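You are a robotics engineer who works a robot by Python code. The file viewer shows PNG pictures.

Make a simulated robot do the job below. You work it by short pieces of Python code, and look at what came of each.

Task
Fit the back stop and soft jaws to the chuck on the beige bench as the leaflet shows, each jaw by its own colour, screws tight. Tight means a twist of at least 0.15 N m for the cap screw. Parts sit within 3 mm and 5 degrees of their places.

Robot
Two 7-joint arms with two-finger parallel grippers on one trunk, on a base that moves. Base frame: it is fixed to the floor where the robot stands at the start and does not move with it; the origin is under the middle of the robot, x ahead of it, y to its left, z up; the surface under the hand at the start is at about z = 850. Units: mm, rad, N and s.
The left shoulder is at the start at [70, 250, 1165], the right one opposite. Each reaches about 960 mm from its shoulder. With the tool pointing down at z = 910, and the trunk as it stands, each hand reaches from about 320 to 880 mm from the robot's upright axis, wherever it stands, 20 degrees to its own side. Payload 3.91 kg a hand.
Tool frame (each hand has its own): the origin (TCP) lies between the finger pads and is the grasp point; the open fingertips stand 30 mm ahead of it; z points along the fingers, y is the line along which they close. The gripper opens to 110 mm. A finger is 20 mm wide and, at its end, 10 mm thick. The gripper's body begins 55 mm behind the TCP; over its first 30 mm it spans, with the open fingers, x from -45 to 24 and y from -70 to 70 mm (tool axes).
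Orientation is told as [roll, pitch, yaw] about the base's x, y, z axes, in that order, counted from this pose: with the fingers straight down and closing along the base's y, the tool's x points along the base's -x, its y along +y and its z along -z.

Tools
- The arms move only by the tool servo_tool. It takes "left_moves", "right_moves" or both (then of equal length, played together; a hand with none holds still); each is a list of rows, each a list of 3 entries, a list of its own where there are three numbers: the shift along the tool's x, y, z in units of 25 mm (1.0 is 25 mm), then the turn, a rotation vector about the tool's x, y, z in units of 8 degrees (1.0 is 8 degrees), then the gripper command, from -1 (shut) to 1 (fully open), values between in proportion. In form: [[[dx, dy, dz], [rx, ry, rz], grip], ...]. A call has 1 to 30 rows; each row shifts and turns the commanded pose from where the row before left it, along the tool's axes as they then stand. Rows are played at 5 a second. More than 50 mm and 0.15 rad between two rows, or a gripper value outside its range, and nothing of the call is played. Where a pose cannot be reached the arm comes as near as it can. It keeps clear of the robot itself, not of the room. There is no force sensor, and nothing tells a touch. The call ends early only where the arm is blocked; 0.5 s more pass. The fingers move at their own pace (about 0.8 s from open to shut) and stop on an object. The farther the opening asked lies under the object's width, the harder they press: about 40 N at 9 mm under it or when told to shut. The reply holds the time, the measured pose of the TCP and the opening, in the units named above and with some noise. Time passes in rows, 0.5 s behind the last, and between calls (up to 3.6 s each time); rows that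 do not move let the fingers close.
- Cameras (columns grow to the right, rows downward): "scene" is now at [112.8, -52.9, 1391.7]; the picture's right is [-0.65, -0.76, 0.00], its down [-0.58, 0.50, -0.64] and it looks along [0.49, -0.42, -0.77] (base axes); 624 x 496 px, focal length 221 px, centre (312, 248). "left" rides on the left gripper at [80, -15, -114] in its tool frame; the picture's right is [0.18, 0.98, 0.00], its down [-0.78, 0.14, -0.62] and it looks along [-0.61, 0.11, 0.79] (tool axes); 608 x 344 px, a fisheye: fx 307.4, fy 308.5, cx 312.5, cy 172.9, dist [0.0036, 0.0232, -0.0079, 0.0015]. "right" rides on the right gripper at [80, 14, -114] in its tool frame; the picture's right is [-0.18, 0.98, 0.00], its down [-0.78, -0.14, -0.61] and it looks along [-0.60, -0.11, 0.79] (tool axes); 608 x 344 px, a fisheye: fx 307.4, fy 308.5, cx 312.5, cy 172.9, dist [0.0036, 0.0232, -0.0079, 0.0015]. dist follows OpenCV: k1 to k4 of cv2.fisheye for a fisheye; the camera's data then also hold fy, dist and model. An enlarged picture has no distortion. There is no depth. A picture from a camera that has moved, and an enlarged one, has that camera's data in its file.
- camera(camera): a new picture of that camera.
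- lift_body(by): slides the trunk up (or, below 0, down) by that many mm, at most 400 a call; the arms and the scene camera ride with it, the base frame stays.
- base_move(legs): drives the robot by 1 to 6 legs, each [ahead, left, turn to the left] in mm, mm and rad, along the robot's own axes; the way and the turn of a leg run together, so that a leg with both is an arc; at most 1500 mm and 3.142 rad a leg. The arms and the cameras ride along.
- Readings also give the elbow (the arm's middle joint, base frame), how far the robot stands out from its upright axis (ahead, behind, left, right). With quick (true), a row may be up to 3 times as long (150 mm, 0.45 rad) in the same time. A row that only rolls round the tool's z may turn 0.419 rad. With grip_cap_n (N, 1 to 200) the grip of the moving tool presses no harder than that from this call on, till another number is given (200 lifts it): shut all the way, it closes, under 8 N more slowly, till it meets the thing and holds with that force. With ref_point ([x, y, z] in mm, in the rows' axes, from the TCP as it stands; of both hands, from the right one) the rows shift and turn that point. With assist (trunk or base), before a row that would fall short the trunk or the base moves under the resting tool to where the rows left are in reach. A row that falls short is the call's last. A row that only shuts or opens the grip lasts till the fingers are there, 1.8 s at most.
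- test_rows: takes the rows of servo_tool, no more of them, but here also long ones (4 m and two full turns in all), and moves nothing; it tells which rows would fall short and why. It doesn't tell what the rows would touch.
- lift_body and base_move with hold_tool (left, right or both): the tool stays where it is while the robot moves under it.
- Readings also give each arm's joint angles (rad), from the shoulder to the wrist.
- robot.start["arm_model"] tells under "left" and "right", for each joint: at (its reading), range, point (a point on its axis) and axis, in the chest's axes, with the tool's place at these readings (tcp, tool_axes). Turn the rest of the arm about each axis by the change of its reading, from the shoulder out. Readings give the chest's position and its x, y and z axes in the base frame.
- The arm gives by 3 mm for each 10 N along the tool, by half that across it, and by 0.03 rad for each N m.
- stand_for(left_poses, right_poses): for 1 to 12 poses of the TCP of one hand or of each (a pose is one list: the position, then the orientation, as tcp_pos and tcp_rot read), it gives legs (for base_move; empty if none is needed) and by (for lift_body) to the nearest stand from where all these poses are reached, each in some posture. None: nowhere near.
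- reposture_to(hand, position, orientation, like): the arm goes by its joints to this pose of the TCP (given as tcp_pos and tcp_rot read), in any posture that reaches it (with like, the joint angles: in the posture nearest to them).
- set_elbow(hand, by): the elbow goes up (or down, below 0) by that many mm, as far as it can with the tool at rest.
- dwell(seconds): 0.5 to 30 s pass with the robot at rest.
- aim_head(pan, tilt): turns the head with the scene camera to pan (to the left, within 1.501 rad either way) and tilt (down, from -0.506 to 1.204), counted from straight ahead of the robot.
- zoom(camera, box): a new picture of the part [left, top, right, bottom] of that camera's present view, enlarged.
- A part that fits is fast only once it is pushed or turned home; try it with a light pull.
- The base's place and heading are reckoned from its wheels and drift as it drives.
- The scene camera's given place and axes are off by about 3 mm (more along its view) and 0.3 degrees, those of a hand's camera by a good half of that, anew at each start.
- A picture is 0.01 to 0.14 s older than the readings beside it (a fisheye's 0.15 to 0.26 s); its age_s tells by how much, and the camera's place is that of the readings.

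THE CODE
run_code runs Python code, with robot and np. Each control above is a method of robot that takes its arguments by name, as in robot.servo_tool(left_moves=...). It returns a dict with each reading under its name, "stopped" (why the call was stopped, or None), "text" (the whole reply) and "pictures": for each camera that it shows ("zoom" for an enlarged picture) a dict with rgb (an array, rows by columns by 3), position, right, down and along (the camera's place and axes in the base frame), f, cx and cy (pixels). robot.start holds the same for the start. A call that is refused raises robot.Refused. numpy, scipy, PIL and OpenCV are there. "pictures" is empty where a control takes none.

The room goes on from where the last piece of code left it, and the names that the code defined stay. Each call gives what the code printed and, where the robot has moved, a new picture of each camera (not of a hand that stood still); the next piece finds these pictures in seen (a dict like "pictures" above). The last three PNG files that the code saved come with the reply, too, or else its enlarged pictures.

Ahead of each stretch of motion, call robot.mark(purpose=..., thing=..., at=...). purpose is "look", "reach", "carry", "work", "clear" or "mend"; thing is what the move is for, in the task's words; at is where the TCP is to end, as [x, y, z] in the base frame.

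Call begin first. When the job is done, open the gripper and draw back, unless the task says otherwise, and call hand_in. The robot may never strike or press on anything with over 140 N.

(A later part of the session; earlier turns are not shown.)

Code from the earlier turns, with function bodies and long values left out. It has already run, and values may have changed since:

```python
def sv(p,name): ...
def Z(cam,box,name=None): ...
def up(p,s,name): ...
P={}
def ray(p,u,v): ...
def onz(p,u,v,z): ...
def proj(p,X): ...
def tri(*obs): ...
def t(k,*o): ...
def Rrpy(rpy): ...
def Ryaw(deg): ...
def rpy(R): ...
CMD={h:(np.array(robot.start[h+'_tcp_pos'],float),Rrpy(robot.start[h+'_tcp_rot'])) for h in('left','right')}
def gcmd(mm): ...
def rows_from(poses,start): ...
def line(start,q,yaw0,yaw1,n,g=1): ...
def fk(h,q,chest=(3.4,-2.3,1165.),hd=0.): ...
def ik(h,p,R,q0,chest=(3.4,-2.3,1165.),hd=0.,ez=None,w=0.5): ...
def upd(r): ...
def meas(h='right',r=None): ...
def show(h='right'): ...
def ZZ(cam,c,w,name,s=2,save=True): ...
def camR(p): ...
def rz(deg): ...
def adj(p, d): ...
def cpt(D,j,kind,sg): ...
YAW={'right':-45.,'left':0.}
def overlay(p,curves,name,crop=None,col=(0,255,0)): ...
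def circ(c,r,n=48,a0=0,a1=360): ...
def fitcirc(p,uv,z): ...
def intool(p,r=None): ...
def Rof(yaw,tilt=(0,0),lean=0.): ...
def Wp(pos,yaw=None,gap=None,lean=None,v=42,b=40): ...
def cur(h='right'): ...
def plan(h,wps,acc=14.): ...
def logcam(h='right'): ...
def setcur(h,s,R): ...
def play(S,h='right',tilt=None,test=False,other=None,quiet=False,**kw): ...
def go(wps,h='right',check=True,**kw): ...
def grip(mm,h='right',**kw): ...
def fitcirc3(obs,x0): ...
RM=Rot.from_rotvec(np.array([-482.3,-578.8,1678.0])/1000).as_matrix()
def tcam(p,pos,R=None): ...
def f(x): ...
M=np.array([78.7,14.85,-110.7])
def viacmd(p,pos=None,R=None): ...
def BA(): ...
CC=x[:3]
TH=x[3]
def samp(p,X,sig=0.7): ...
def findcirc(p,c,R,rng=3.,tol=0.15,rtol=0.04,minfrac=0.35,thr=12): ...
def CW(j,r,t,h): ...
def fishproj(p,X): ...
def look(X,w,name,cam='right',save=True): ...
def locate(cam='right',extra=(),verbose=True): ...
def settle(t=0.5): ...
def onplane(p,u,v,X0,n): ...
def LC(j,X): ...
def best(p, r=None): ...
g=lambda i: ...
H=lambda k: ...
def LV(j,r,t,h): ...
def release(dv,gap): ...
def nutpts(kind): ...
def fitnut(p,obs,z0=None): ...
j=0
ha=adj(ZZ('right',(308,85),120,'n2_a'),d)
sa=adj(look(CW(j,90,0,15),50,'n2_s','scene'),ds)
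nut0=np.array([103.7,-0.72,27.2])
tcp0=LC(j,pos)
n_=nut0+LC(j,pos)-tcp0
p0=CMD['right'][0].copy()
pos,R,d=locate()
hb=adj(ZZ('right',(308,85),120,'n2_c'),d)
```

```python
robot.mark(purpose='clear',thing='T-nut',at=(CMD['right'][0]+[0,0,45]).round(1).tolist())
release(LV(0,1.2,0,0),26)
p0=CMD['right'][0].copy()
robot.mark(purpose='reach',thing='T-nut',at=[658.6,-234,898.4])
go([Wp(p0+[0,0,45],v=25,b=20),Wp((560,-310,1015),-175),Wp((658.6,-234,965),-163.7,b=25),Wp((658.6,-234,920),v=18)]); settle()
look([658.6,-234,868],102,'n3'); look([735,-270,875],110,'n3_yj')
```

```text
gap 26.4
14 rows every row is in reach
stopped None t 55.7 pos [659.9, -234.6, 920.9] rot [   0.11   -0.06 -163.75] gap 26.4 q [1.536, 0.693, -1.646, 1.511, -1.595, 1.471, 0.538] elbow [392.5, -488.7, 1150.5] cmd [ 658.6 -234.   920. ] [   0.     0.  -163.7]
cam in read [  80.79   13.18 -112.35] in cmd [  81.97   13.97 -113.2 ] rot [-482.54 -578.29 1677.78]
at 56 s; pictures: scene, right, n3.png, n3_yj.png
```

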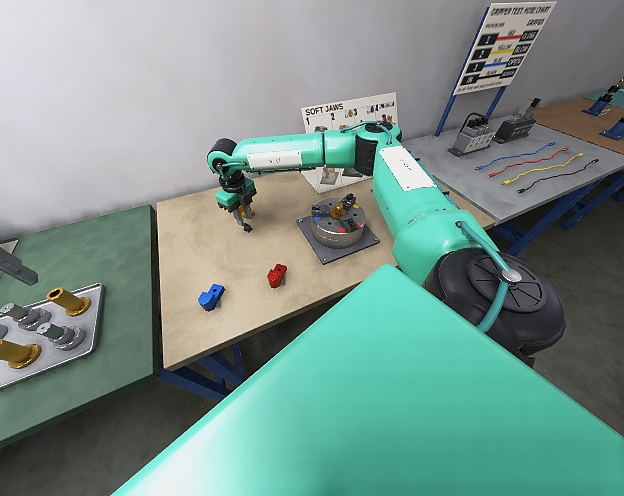

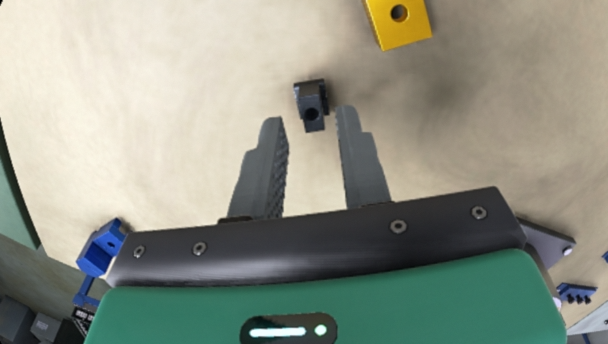

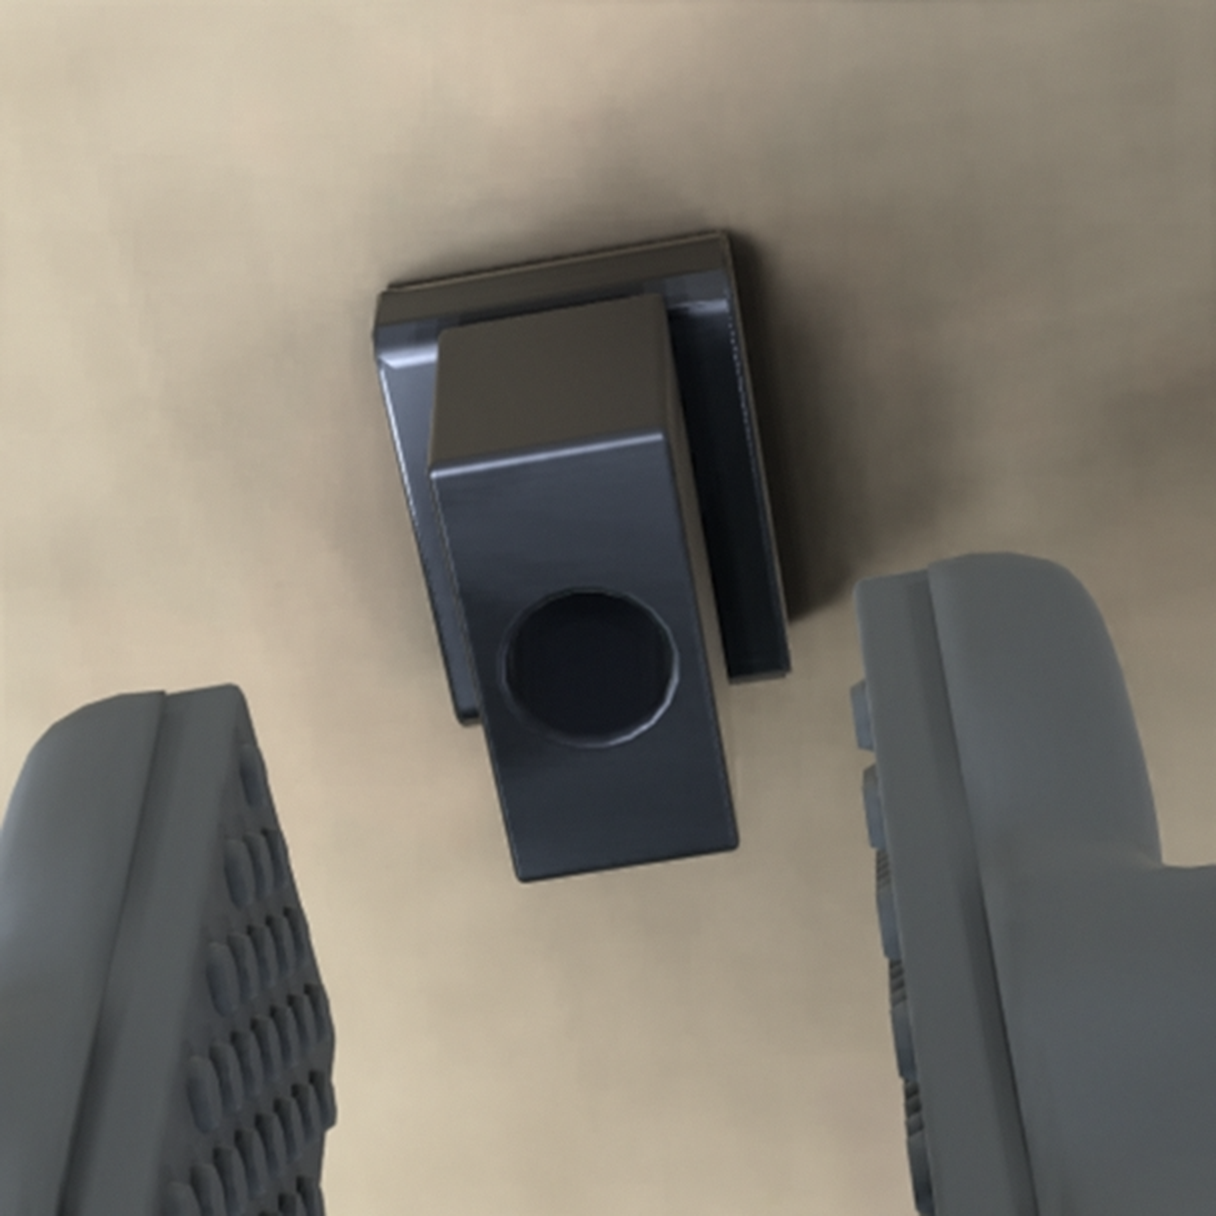

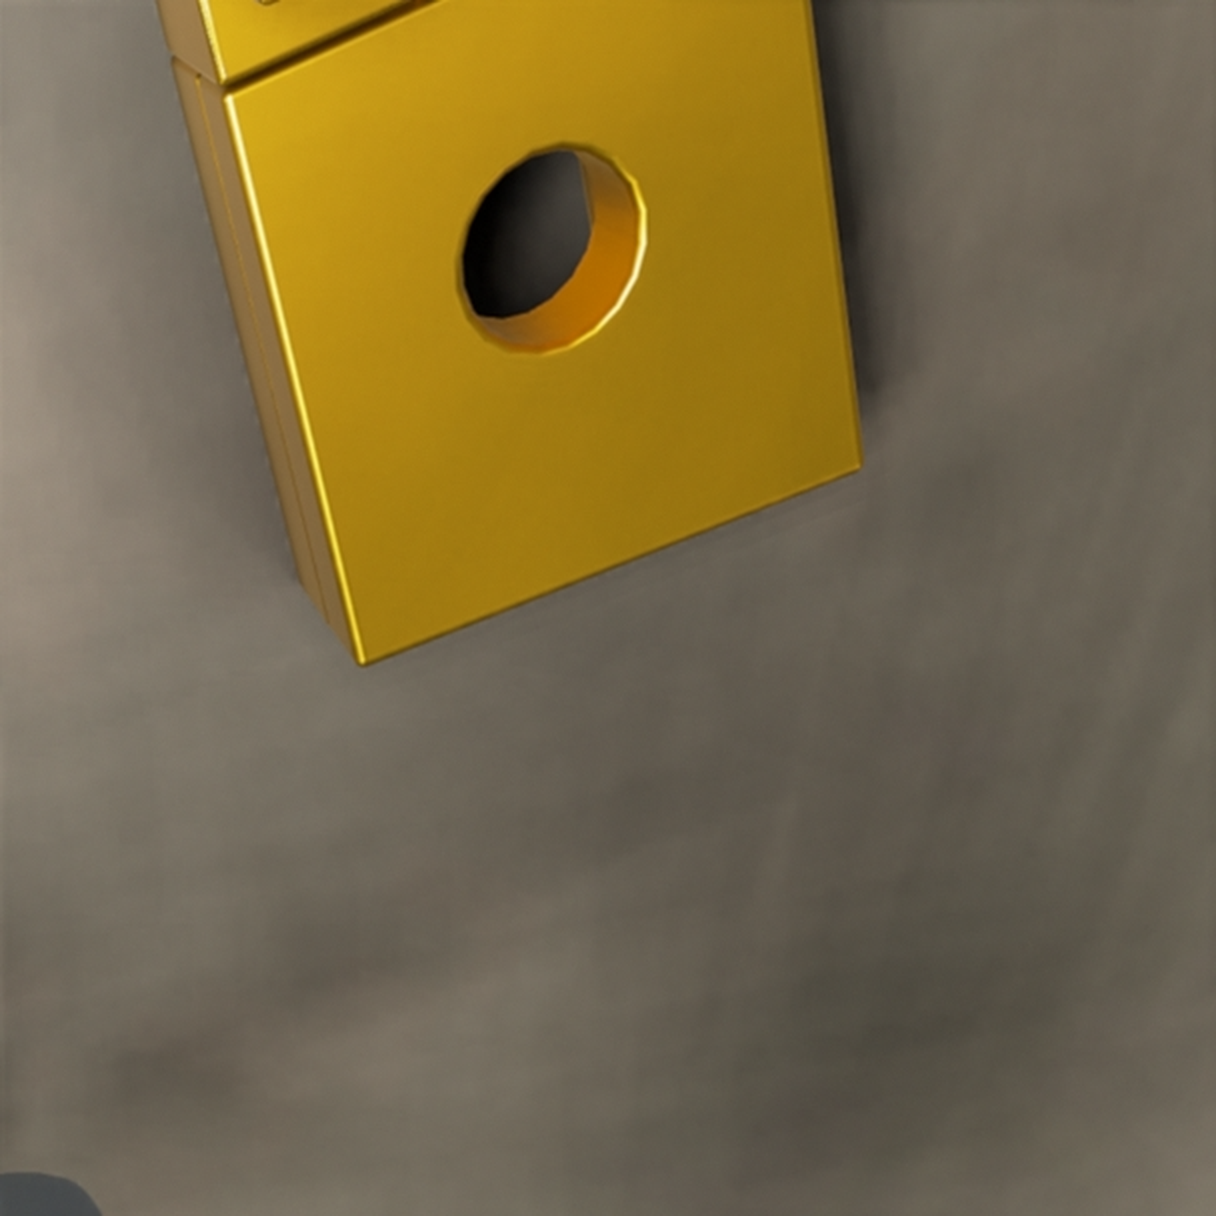

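```python
N3=fitnut(P['n3'],dict(tl=(430,473),tr=(665,433),h=(590,667),fl=(519,884),fr=(738,849),bl=(383,289),br=(729,230)))
pos,R=best(P['n3']); q=tcam(P['n3_yj'],pos+R@M,R@RM)
Y=[onz(q,*uv,870.6) for uv in[(552,248),(362,665),(862,468),(227,94)]]; print(np.array(Y),np.degrees(np.arctan2(*(Y[1]-Y[3])[[1,0]])),np.degrees(np.arctan2(*(Y[2]-Y[1])[[1,0]])),np.linalg.norm(Y[2]-Y[1]))
G=CMD['right'][0]+CMD['right'][1]@np.array([N3[0]+.1,N3[1]-.05,N3[2]-23.1])
go([Wp(G+[0,0,9],-163.7-np.degrees(N3[5]/1000),22,v=10,b=5),Wp(G,v=8)]); grip(0)
j=2; p0=CMD['right'][0].copy(); A=CW(j,102,0,50.2)
for yw in (TH-480,TH-300):
    w=[Wp(p0+[0,0,50],v=25,b=25),Wp((600,-300,1000),(yw+YAW['right'])/2),Wp(CW(j,116,0,62),yw,b=12,v=30),Wp(A,v=10)]; go(w,test=True)
```

```text
nut top centre in tool [-0.7   0.12 46.5  -5.88  5.83  4.77] res [ 0.  -1.6  0.7 -0.3 -0.3  0.6  1.2 -1.6 -0.2  0.8 -2.6  1.4  1.1  0.8 -2.   1.9  0.1  0. ]
[[ 722.21 -273.09  870.6 ]
 [ 699.89 -268.34  870.6 ]
 [ 713.38 -294.02  870.6 ]
 [ 727.33 -253.88  870.6 ]] -152.2155208045391 -62.294228873213676 29.01338818968024
3 rows every row is in reach
stopped None t 57.2 pos [658.2, -234.1, 896.0] rot [   0.     -0.17 -163.75] gap 22.3 q [1.501, 0.689, -1.656, 1.508, -1.62, 1.436, 0.539] elbow [392.3, -490.7, 1138.2] cmd [ 658.05 -234.23  896.6 ] [   0.      0.   -163.97]
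cam in read [  79.54   14.32 -113.04] in cmd [  80.12   13.93 -112.2 ] rot [-482.39 -575.46 1678.8 ]
stopped None t 57.8 pos [658.7, -233.1, 896.1] rot [  -0.06   -0.17 -164.21] gap 11.3 q [1.501, 0.689, -1.656, 1.506, -1.618, 1.44, 0.548] elbow [391.1, -489.1, 1140.0] cmd [ 658.05 -234.23  896.6 ] [   0.      0.   -163.97]
cam in read [  79.37   14.22 -112.95] in cmd [  80.59   13.75 -112.2 ] rot [-485.1  -576.19 1678.56]
27 rows every row is in reach
10 rows every row is in reach
at 58 s; pictures: scene, right
```

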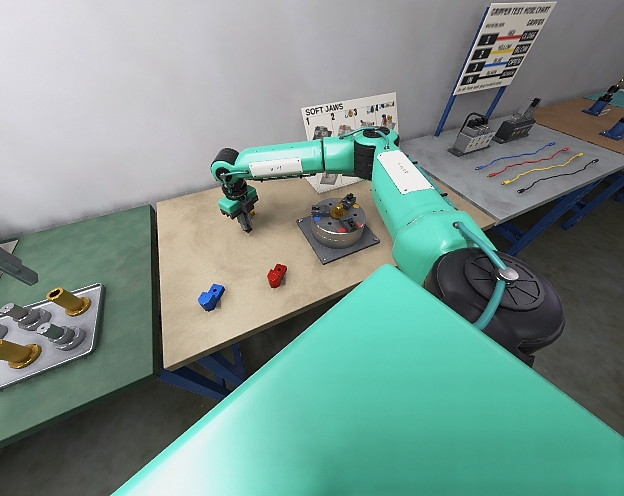

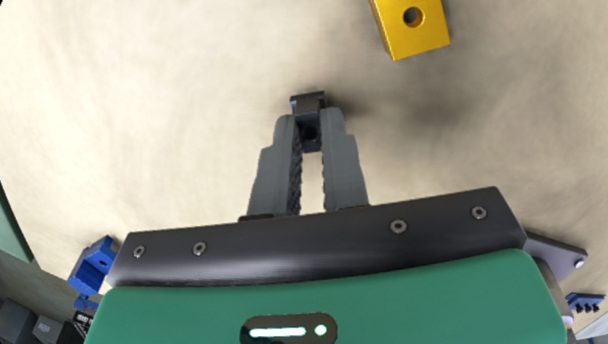

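```python
ZZ('right',(308,105),102,'n3_g',save=False)
robot.mark(purpose='carry',thing='T-nut',at=CW(j,72,0,50).round(1).tolist())
yw=TH-300; A=CW(j,103,0,50.0)
go([Wp(p0+[0,0,50],v=25,b=25),Wp((600,-300,1000),(yw+YAW['right'])/2),Wp(CW(j,116,0,62),yw,b=12,v=30),Wp(A,v=10)]); settle()
pos,R,d=locate(); ha=ZZ('right',(308,105),102,'n3_a'); hw=ZZ('right',(308,130),220,'n3_w'); ds=locate('scene'); sa=adj(look(CW(j,90,0,15),50,'n3_s','scene'),ds)
```

```text
10 rows every row is in reach
stopped None t 60.3 pos [527.6, -384.3, 983.0] rot [   0.06   -0.23 -135.28] gap 11.3 q [1.618, 1.197, -1.599, 1.925, -1.553, 1.581, -0.051] elbow [234.8, -615.6, 1173.7] cmd [ 527.85 -383.87  982.96] [   0.      0.   -135.13]
cam in read [  79.03   15.36 -112.8 ] in cmd [  78.96   15.58 -112.54] rot [-481.53 -575.67 1678.11]
dots [(1, np.float64(1.0)), (8, np.float64(0.63))] res 0.2 d [-1.03  0.04 -0.07  0.15  0.33 -0.56]
true tcp [ 527.73 -384.49  984.42] minus cmd [-0.12 -0.63  1.46] minus read [-0.17  0.01  1.92] rot err mrad [-2.87 -0.43 -2.76]
dots [(0, np.float64(0.9)), (1, np.float64(0.92)), (2, np.float64(0.92)), (3, np.float64(0.51)), (4, np.float64(0.92)), (5, np.float64(0.5)), (6, np.float64(0.82)), (7, np.float64(0.89))] res 0.7 d [-3.06  1.11  4.64  0.43  2.42 -2.81]
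at 61 s; pictures: scene, right, n3_a.png, n3_w.png, n3_s.png
```

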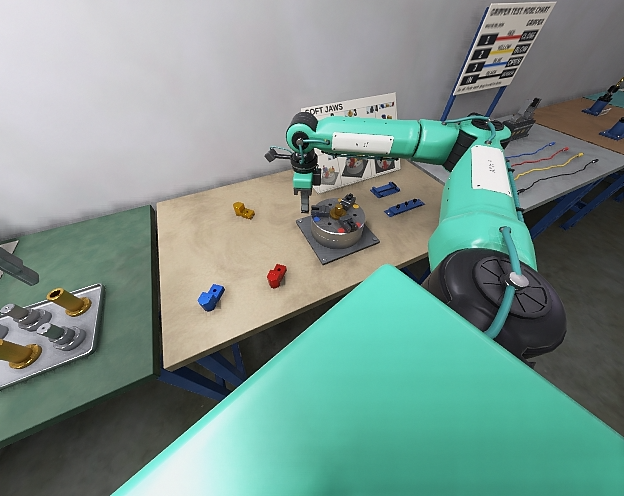

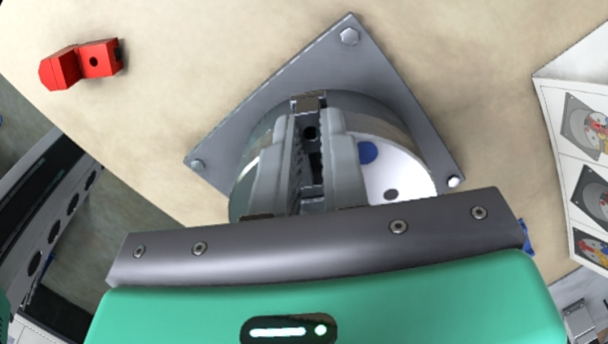

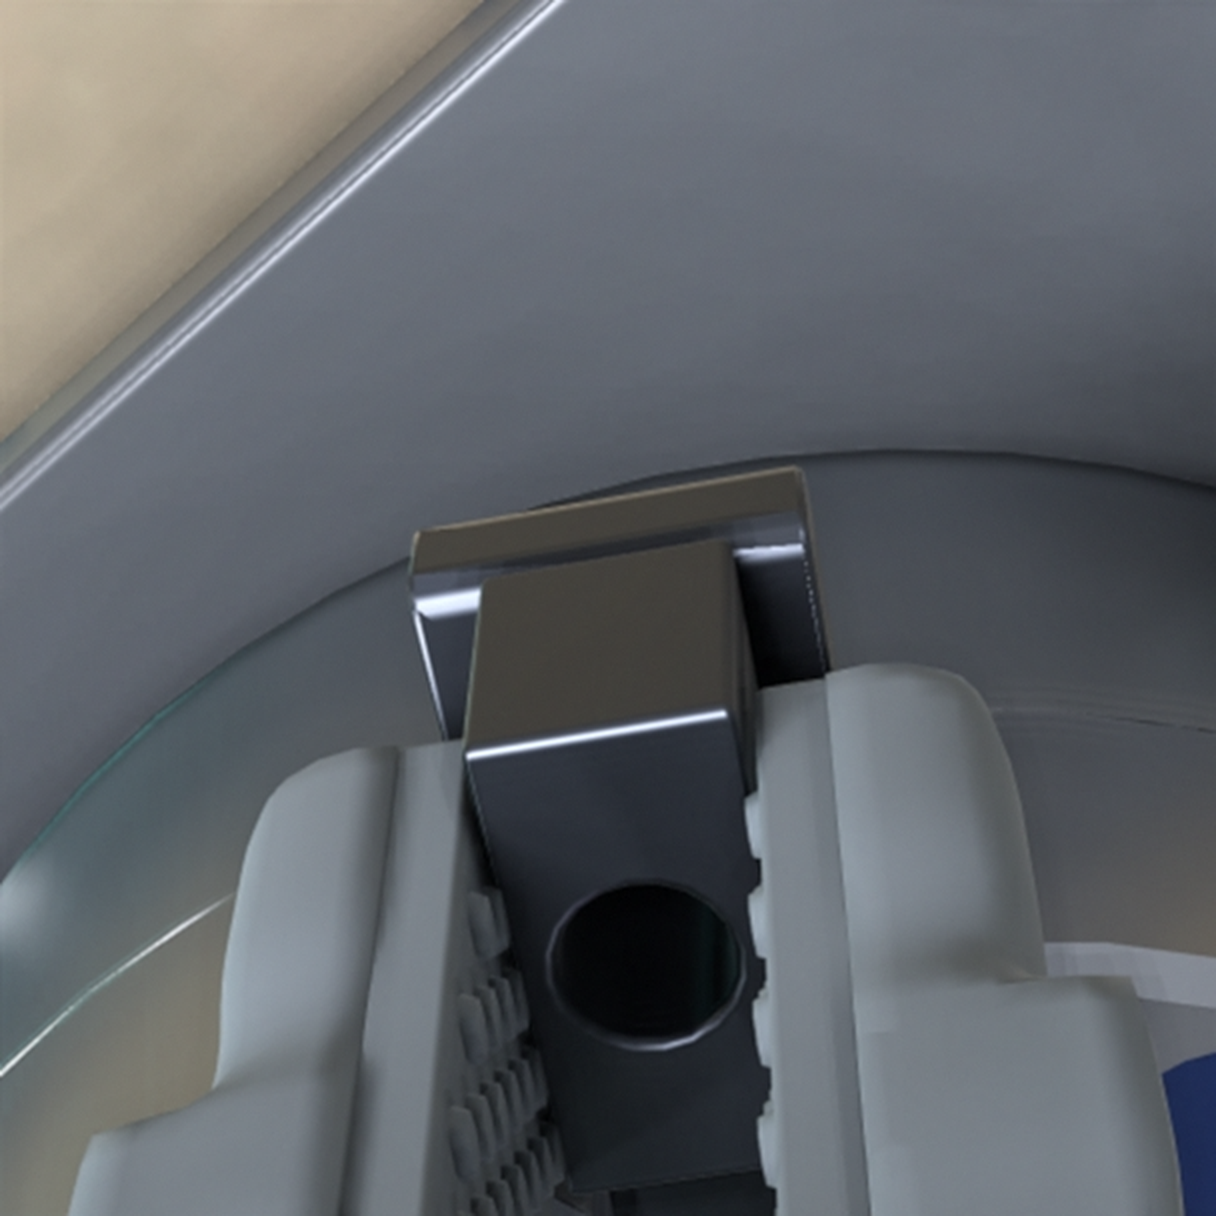

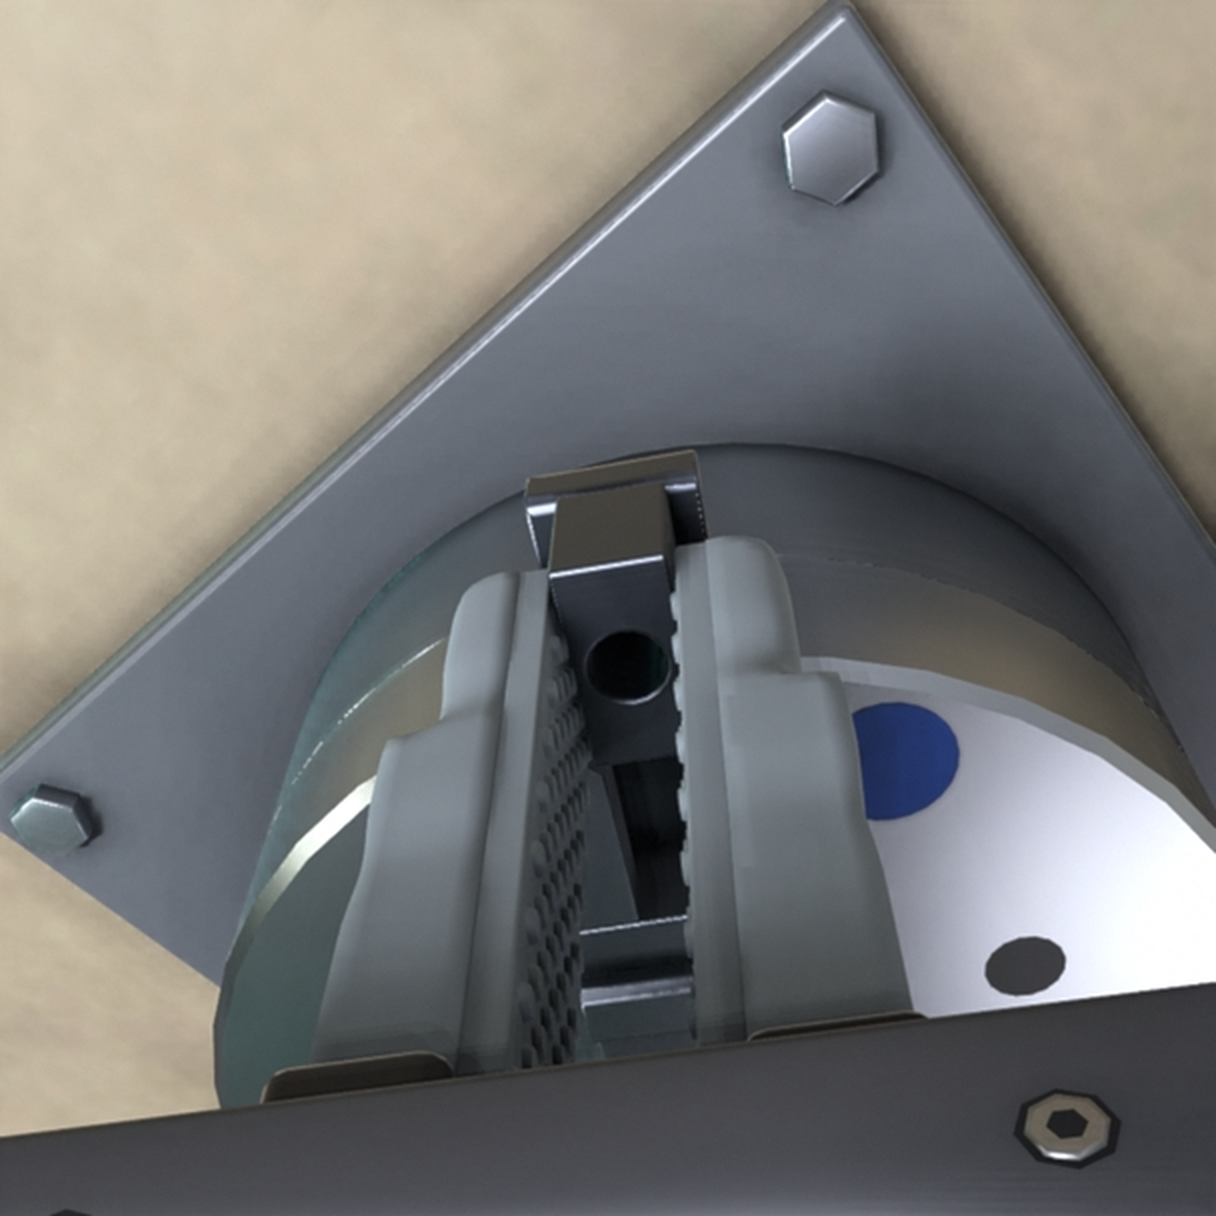

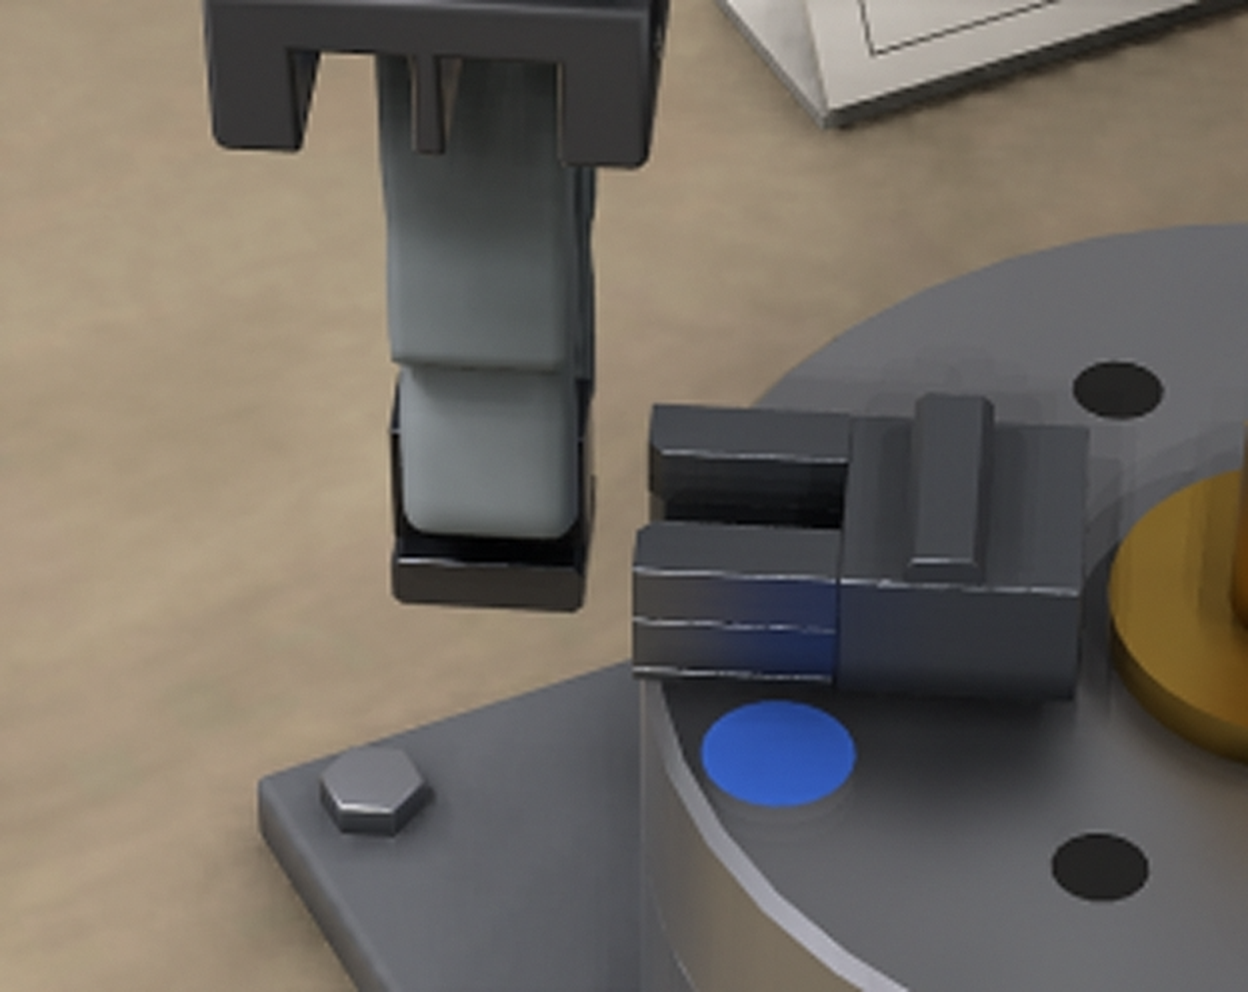

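```python
ha=adj(P['n3_a'],d); hw=adj(P['n3_w'],d); print(LC(2,pos))
print('lip',[LC(2,onz(hw,*uv,CC[2]+17.7)) for uv in[(611,780),(637,918)]],'end',LC(2,onz(hw,600,928,CC[2]+17.7)))
for z in(26.5,27.5,28.5):
    a_,b_=onz(ha,466,757,CC[2]+z),onz(ha,727,712,CC[2]+z); c_,e_=onz(ha,415,532,CC[2]+z-24),onz(ha,803,466,CC[2]+z-24); print(z,LC(2,a_),LC(2,b_),np.linalg.norm(a_-b_),LC(2,c_),LC(2,e_),np.linalg.norm(c_-e_),'hole',LC(2,onz(ha,647,964,CC[2]+z)))
n=LV(2,0,1,0)
for nm,uv,tt in [('m top',(636,570),15.8),('m lip',(634,621),15.9),('m floor',(634,671),15.9),('fl bot in',(572,610),9.5),('fl bot out',(404,601),9.5),('fl top',(420,562),9.3),('nut top',(396,430),5.7)]: print(nm,LC(2,onplane(sa,*uv,CW(2,0,tt,0),n)))
```

```text
[102.47  -0.36  51.46]
lip [array([82.01,  5.74, 17.7 ]), array([60.38,  6.58, 17.7 ])] end [59.6  11.53 17.7 ]
26.5 [113.72   5.76  26.5 ] [113.77  -5.84  26.5 ] 11.600074112615697 [114.21   9.29   2.5 ] [114.09 -10.06   2.5 ] 19.345575637841037 hole [102.   -0.1  26.5]
27.5 [114.22   5.61  27.5 ] [114.27  -5.91  27.5 ] 11.514505395494988 [114.63   9.14   3.5 ] [114.52 -10.09   3.5 ] 19.224335734990493 hole [102.59  -0.22  27.5 ]
28.5 [114.72   5.45  28.5 ] [114.77  -5.98  28.5 ] 11.428936678374276 [115.05   8.98   4.5 ] [114.94 -10.12   4.5 ] 19.10309583213987 hole [103.17  -0.33  28.5 ]
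m top [84.23 15.8  17.25]
m lip [84.48 15.9   9.13]
m floor [84.49 15.9   0.96]
fl bot in [92.75  9.5   4.76]
fl bot out [113.79   9.5    4.76]
fl top [111.61   9.3   11.07]
nut top [114.38   5.7   28.74]
at 61 s; pictures: none, as the robot has not moved
```

```python
robot.mark(purpose='work',thing='T-nut',at=CW(j,72,0,49).round(1).tolist())
p0=CMD['right'][0].copy(); nut0=np.array([103.3,-0.35,28.8]); tcp0=LC(j,pos)
go([Wp(p0+LV(j,-3,0.4,-2.4),v=3,b=1),Wp(p0+LV(j,-9.8,0.4,-2.4),v=4)]); settle()
pos,R,d=locate(); n_=nut0+LC(j,pos)-tcp0; print('nut now',n_); ZZ('right',(308,105),102,'n3_b'); ds=locate('scene'); sa=adj(look(CW(j,90,0,15),50,'n3_s','scene'),ds)
```

```text
3 rows every row is in reach
stopped None t 61.8 pos [520.2, -391.5, 981.0] rot [   0.06   -0.17 -135.33] gap 11.3 q [1.613, 1.22, -1.599, 1.941, -1.557, 1.576, -0.058] elbow [225.2, -621.7, 1171.2] cmd [ 520.62 -390.5   980.56] [   0.      0.   -135.13]
cam in read [  81.71   14.84 -110.73] in cmd [  80.98   15.43 -110.94] rot [-482.95 -576.91 1677.93]
dots [(1, np.float64(1.0)), (8, np.float64(0.7))] res 0.3 d [-0.52 -0.88  0.03 -0.08  0.12  0.31]
true tcp [ 520.65 -390.62  982.11] minus cmd [ 0.03 -0.13  1.55] minus read [-0.15  0.28  1.11] rot err mrad [-2.55  1.05 -3.5 ]
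nut now [93.96  0.3  26.49]
dots [(0, np.float64(0.93)), (1, np.float64(0.91)), (2, np.float64(0.94)), (3, np.float64(0.51)), (4, np.float64(0.9)), (5, np.float64(0.5)), (6, np.float64(0.8)), (7, np.float64(0.92))] res 1.0 d [-3.24  0.9   4.34  0.42  1.97 -2.64]
at 62 s; pictures: scene, right, n3_b.png, n3_s.png
```

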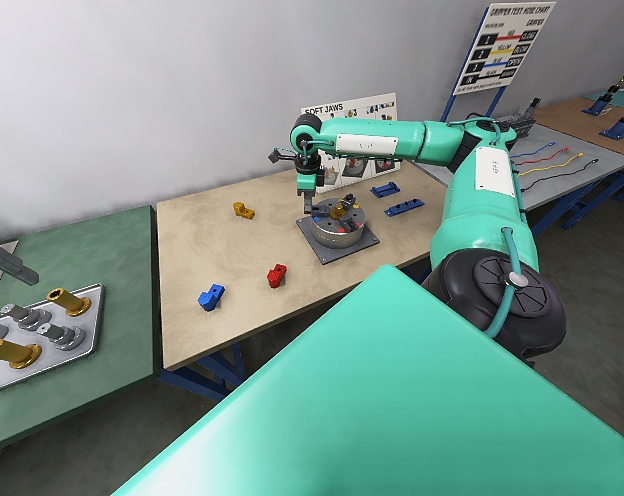

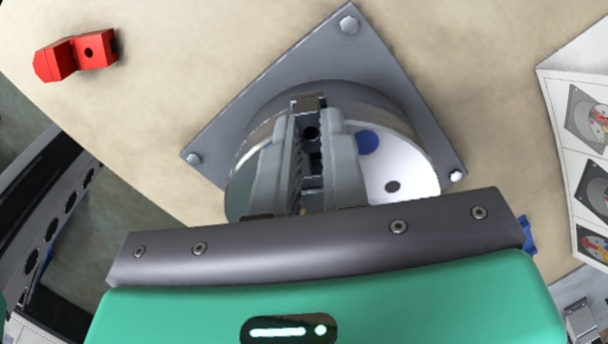

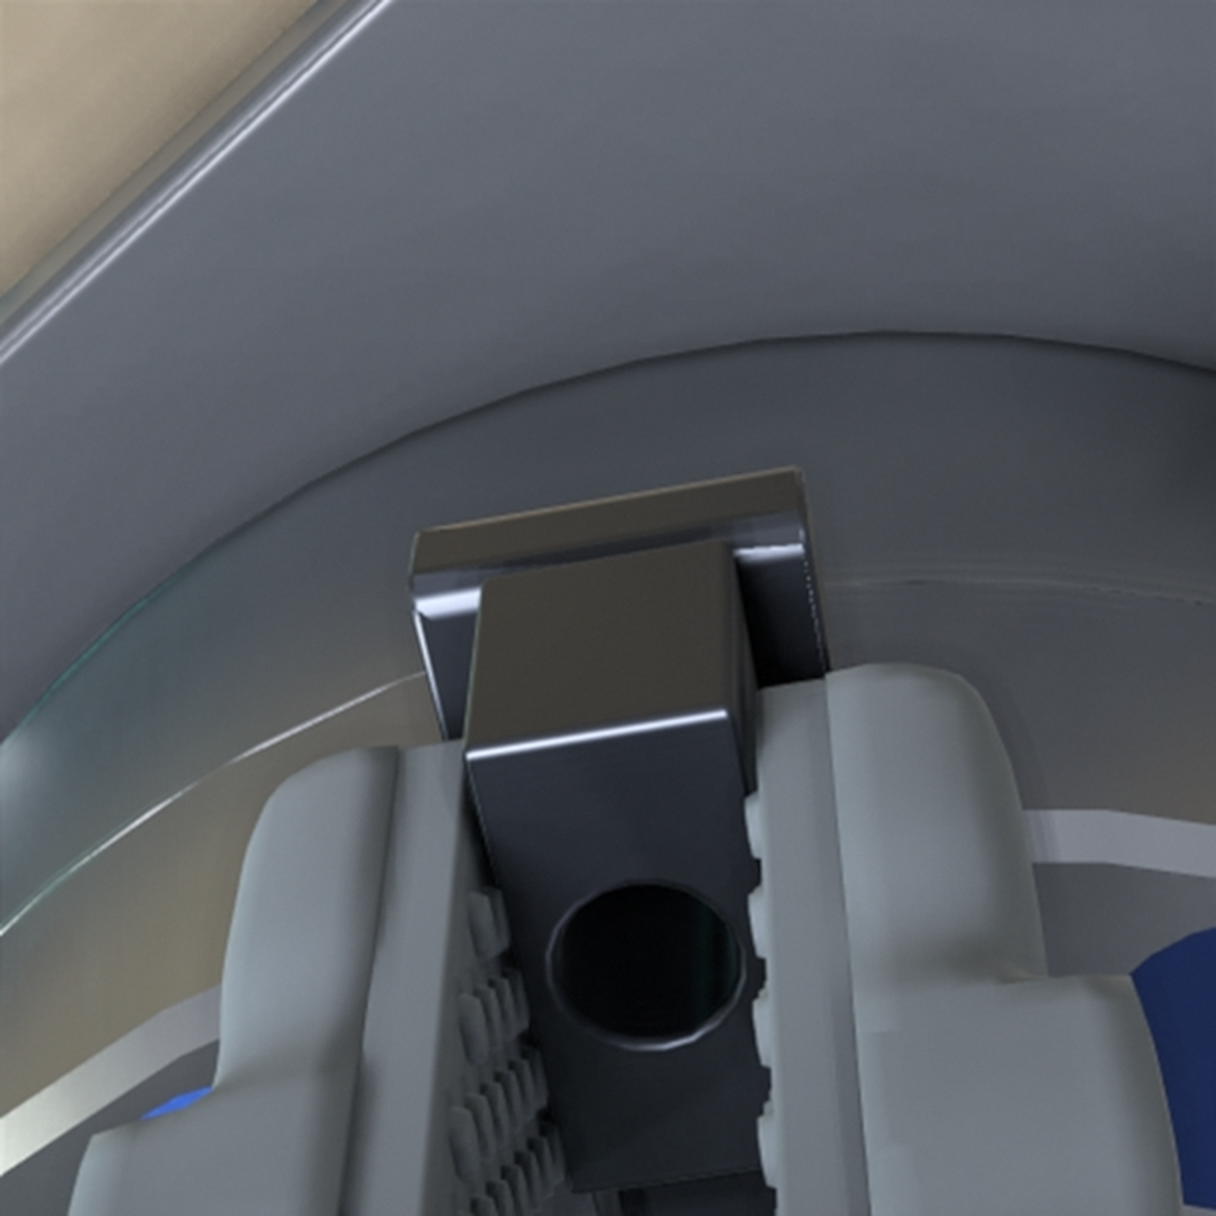

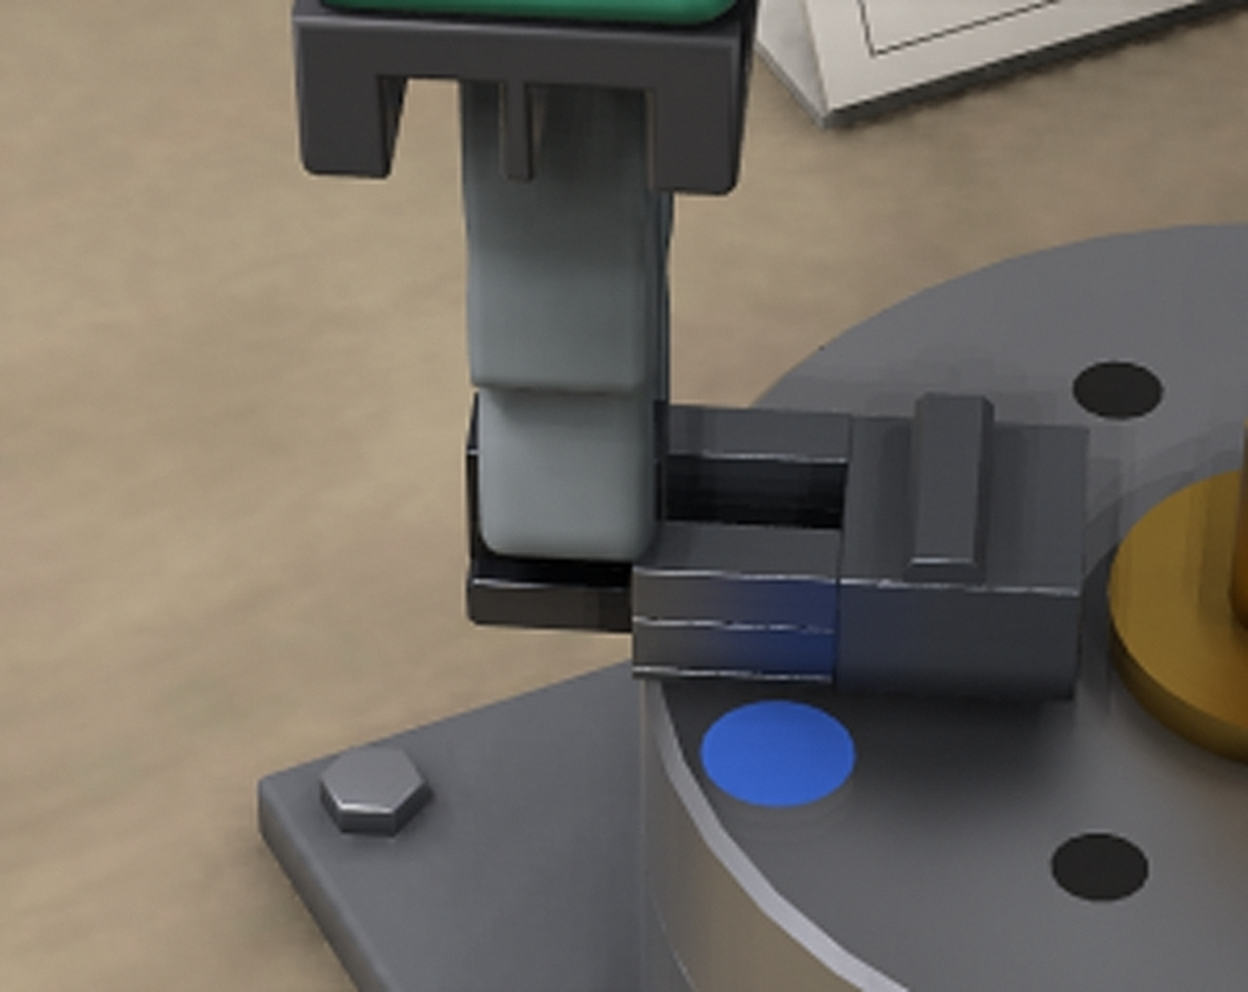

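```python
p0=CMD['right'][0].copy()
go([Wp(p0+LV(j,-(93.8-72.2)-1.6,-0.25,-0.1),v=7)]); settle()
pos,R,d=locate(); print('nut now',nut0+LC(j,pos)-tcp0); hb=adj(ZZ('right',(308,105),102,'n3_c'),d)
print(LC(j,onz(hb,647,964,CC[2]+26.0))); ds=locate('scene'); sa=adj(look(CW(j,80,0,15),50,'n3_s','scene'),ds)
```

```text
4 rows every row is in reach
stopped None t 63.3 pos [504.8, -407.9, 980.0] rot [   0.17    0.06 -135.33] gap 11.3 q [1.609, 1.281, -1.593, 1.974, -1.559, 1.578, -0.087] elbow [201.3, -626.9, 1172.1] cmd [ 504.35 -407.04  980.46] [   0.      0.   -135.13]
cam in read [  79.89   15.08 -112.68] in cmd [  79.43   15.94 -112.34] rot [-482.4  -579.91 1678.27]
dots [(1, np.float64(1.0)), (5, np.float64(0.6)), (7, np.float64(0.7)), (8, np.float64(1.0))] res 0.4 d [-0.74  0.48  0.2   0.69  0.2   0.59]
true tcp [ 504.98 -406.6   982.17] minus cmd [0.63 0.44 1.7 ] minus read [0.18 1.2  2.27] rot err mrad [-1.91 -0.27 -3.41]
nut now [71.58  0.03 26.55]
[71.32  0.1  26.  ]
dots [(0, np.float64(0.9)), (1, np.float64(0.86)), (2, np.float64(0.88)), (3, np.float64(0.52)), (4, np.float64(0.99)), (5, np.float64(0.49)), (6, np.float64(0.88)), (7, np.float64(0.96))] res 0.6 d [-2.81  0.98  4.55  0.46  2.7  -2.97]
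at 64 s; pictures: scene, right, n3_c.png, n3_s.png
```

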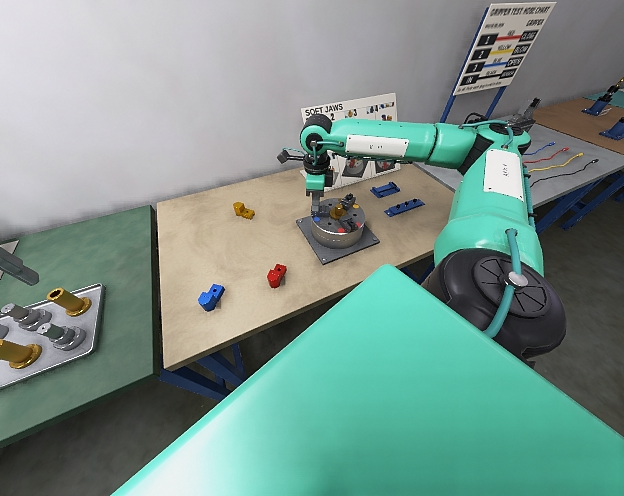

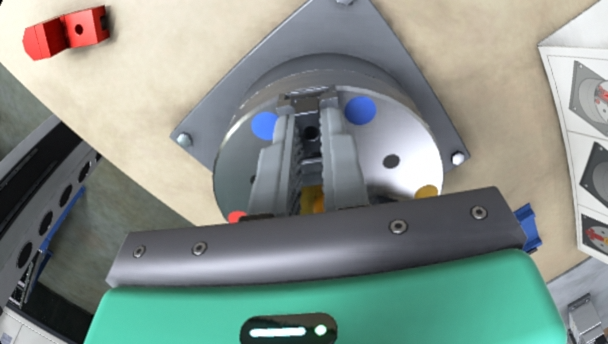

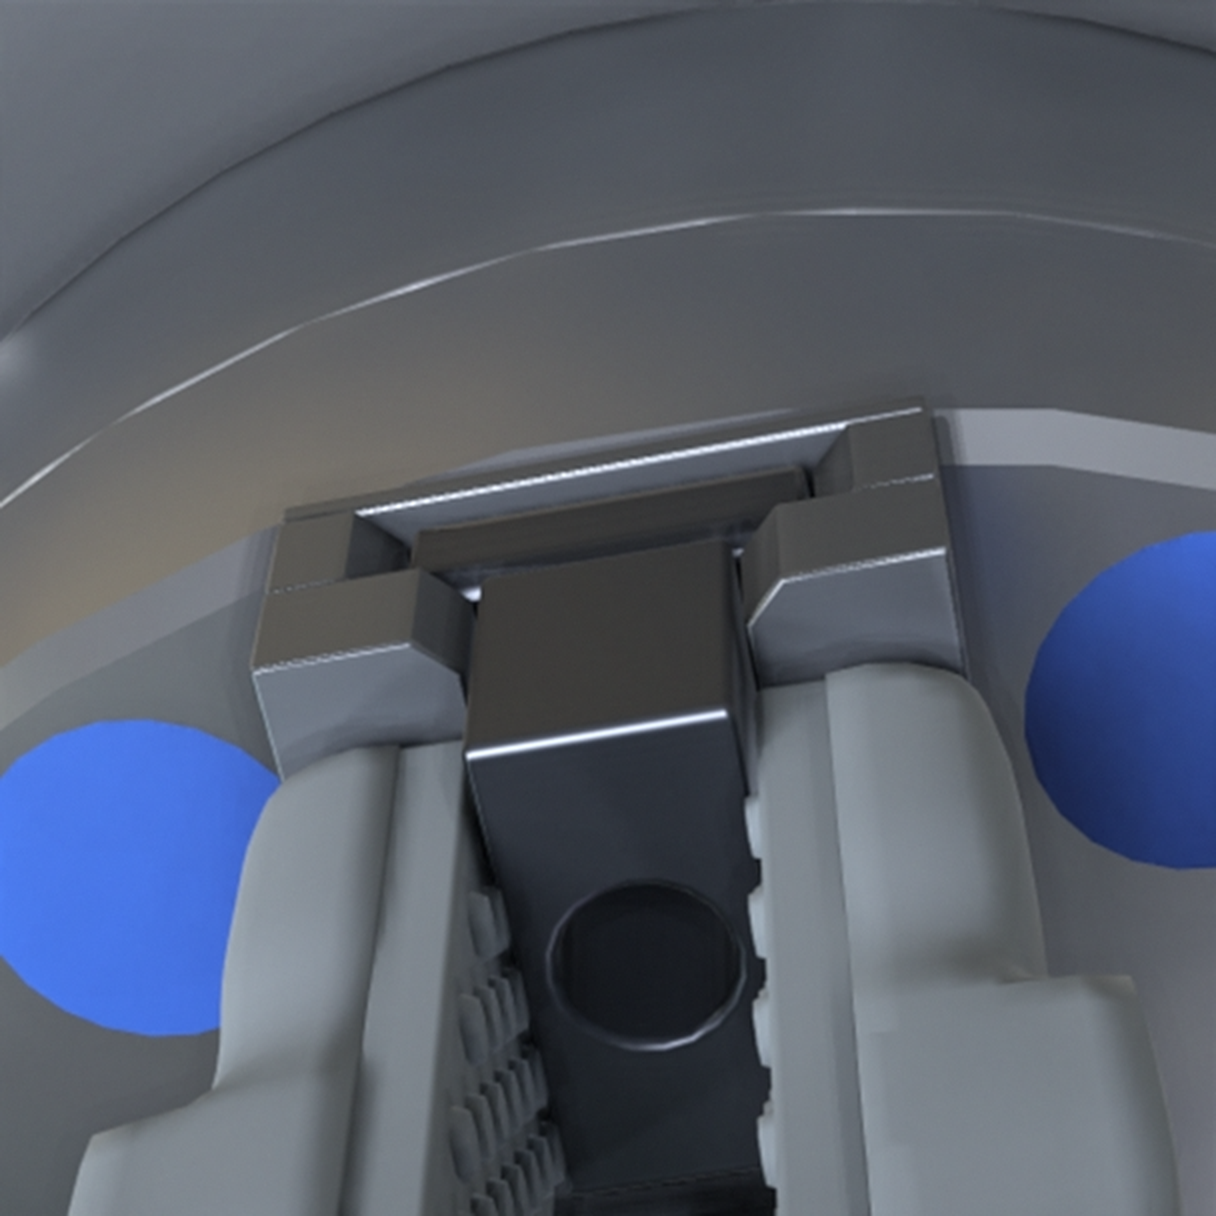

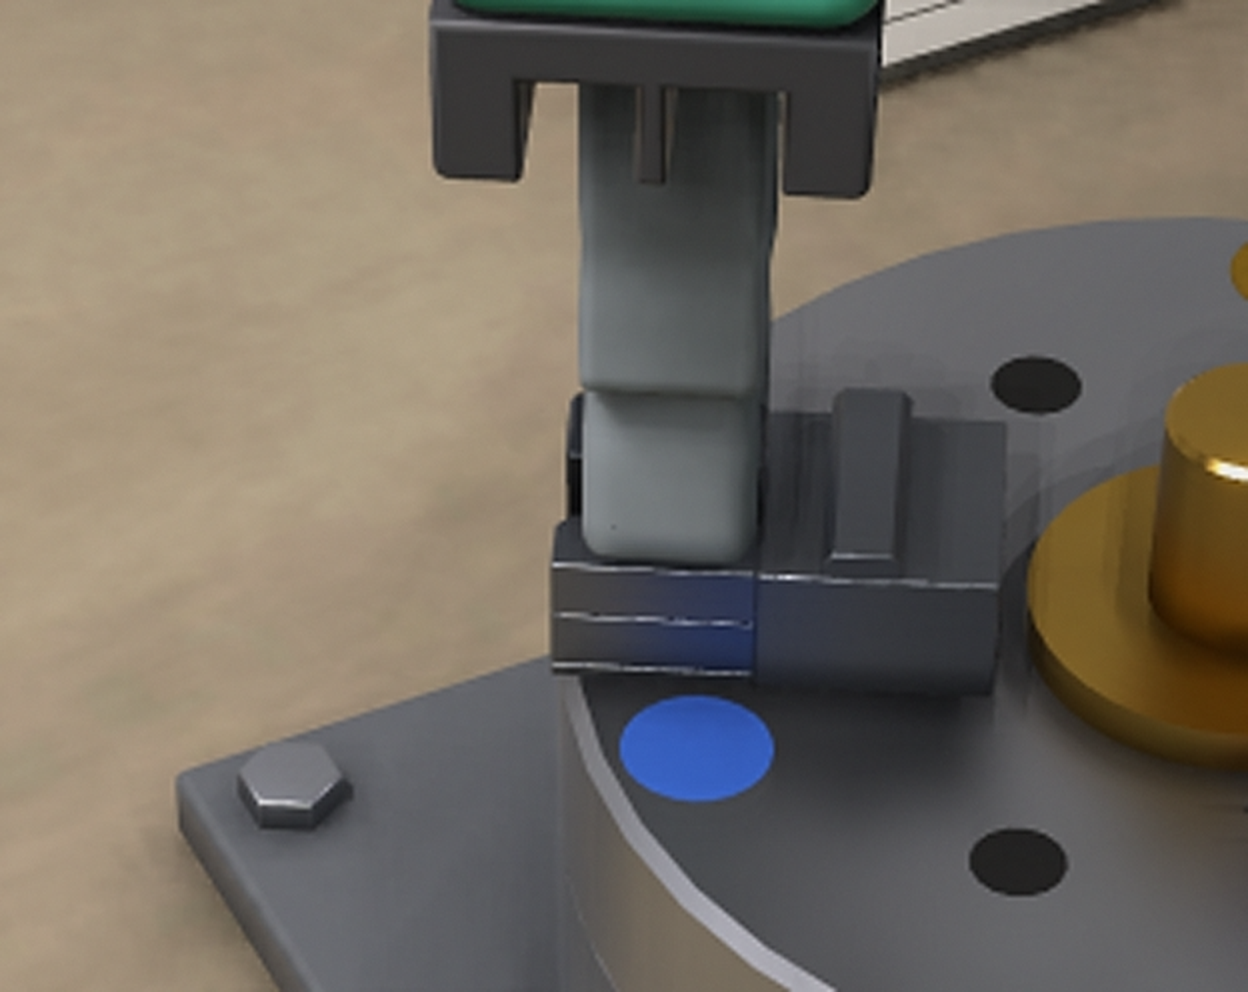

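```python
robot.mark(purpose='clear',thing='T-nut',at=(CMD['right'][0]+[0,0,40]).round(1).tolist())
release(LV(2,0.9,0,0.2),24)
p0=CMD['right'][0].copy()
robot.mark(purpose='reach',thing='yellow soft jaw',at=[748.7,-259.1,893])
go([Wp(p0+[0,0,35],v=25,b=15),Wp((735,-266,990),-152.25,52,b=30),Wp((748.7,-259.1,940),v=20)]); settle()
ZZ('right',(308,110),150,'j1'); ds=locate('scene'); sa=adj(look(CC+[0,0,15],65,'nuts_s','scene'),ds)
```

```text
gap 24.2
12 rows every row is in reach
stopped None t 67.8 pos [748.2, -259.4, 940.8] rot [  -0.11   -0.17 -151.95] gap 52.3 q [1.555, 0.546, -1.618, 1.114, -1.559, 1.517, 0.079] elbow [420.4, -443.6, 1155.0] cmd [ 748.7 -259.1  940. ] [   0.      0.   -152.25]
cam in read [  79.28   14.32 -111.37] in cmd [  79.1    14.16 -111.9 ] rot [-483.41 -578.84 1681.75]
dots [(0, np.float64(0.87)), (1, np.float64(0.81)), (2, np.float64(0.96)), (3, np.float64(0.53)), (4, np.float64(0.93)), (5, np.float64(0.46)), (6, np.float64(0.8)), (7, np.float64(0.9))] res 0.6 d [-3.33  1.33  3.84 -0.29  1.64 -2.67]
at 68 s; pictures: scene, right, j1.png, nuts_s.png
```

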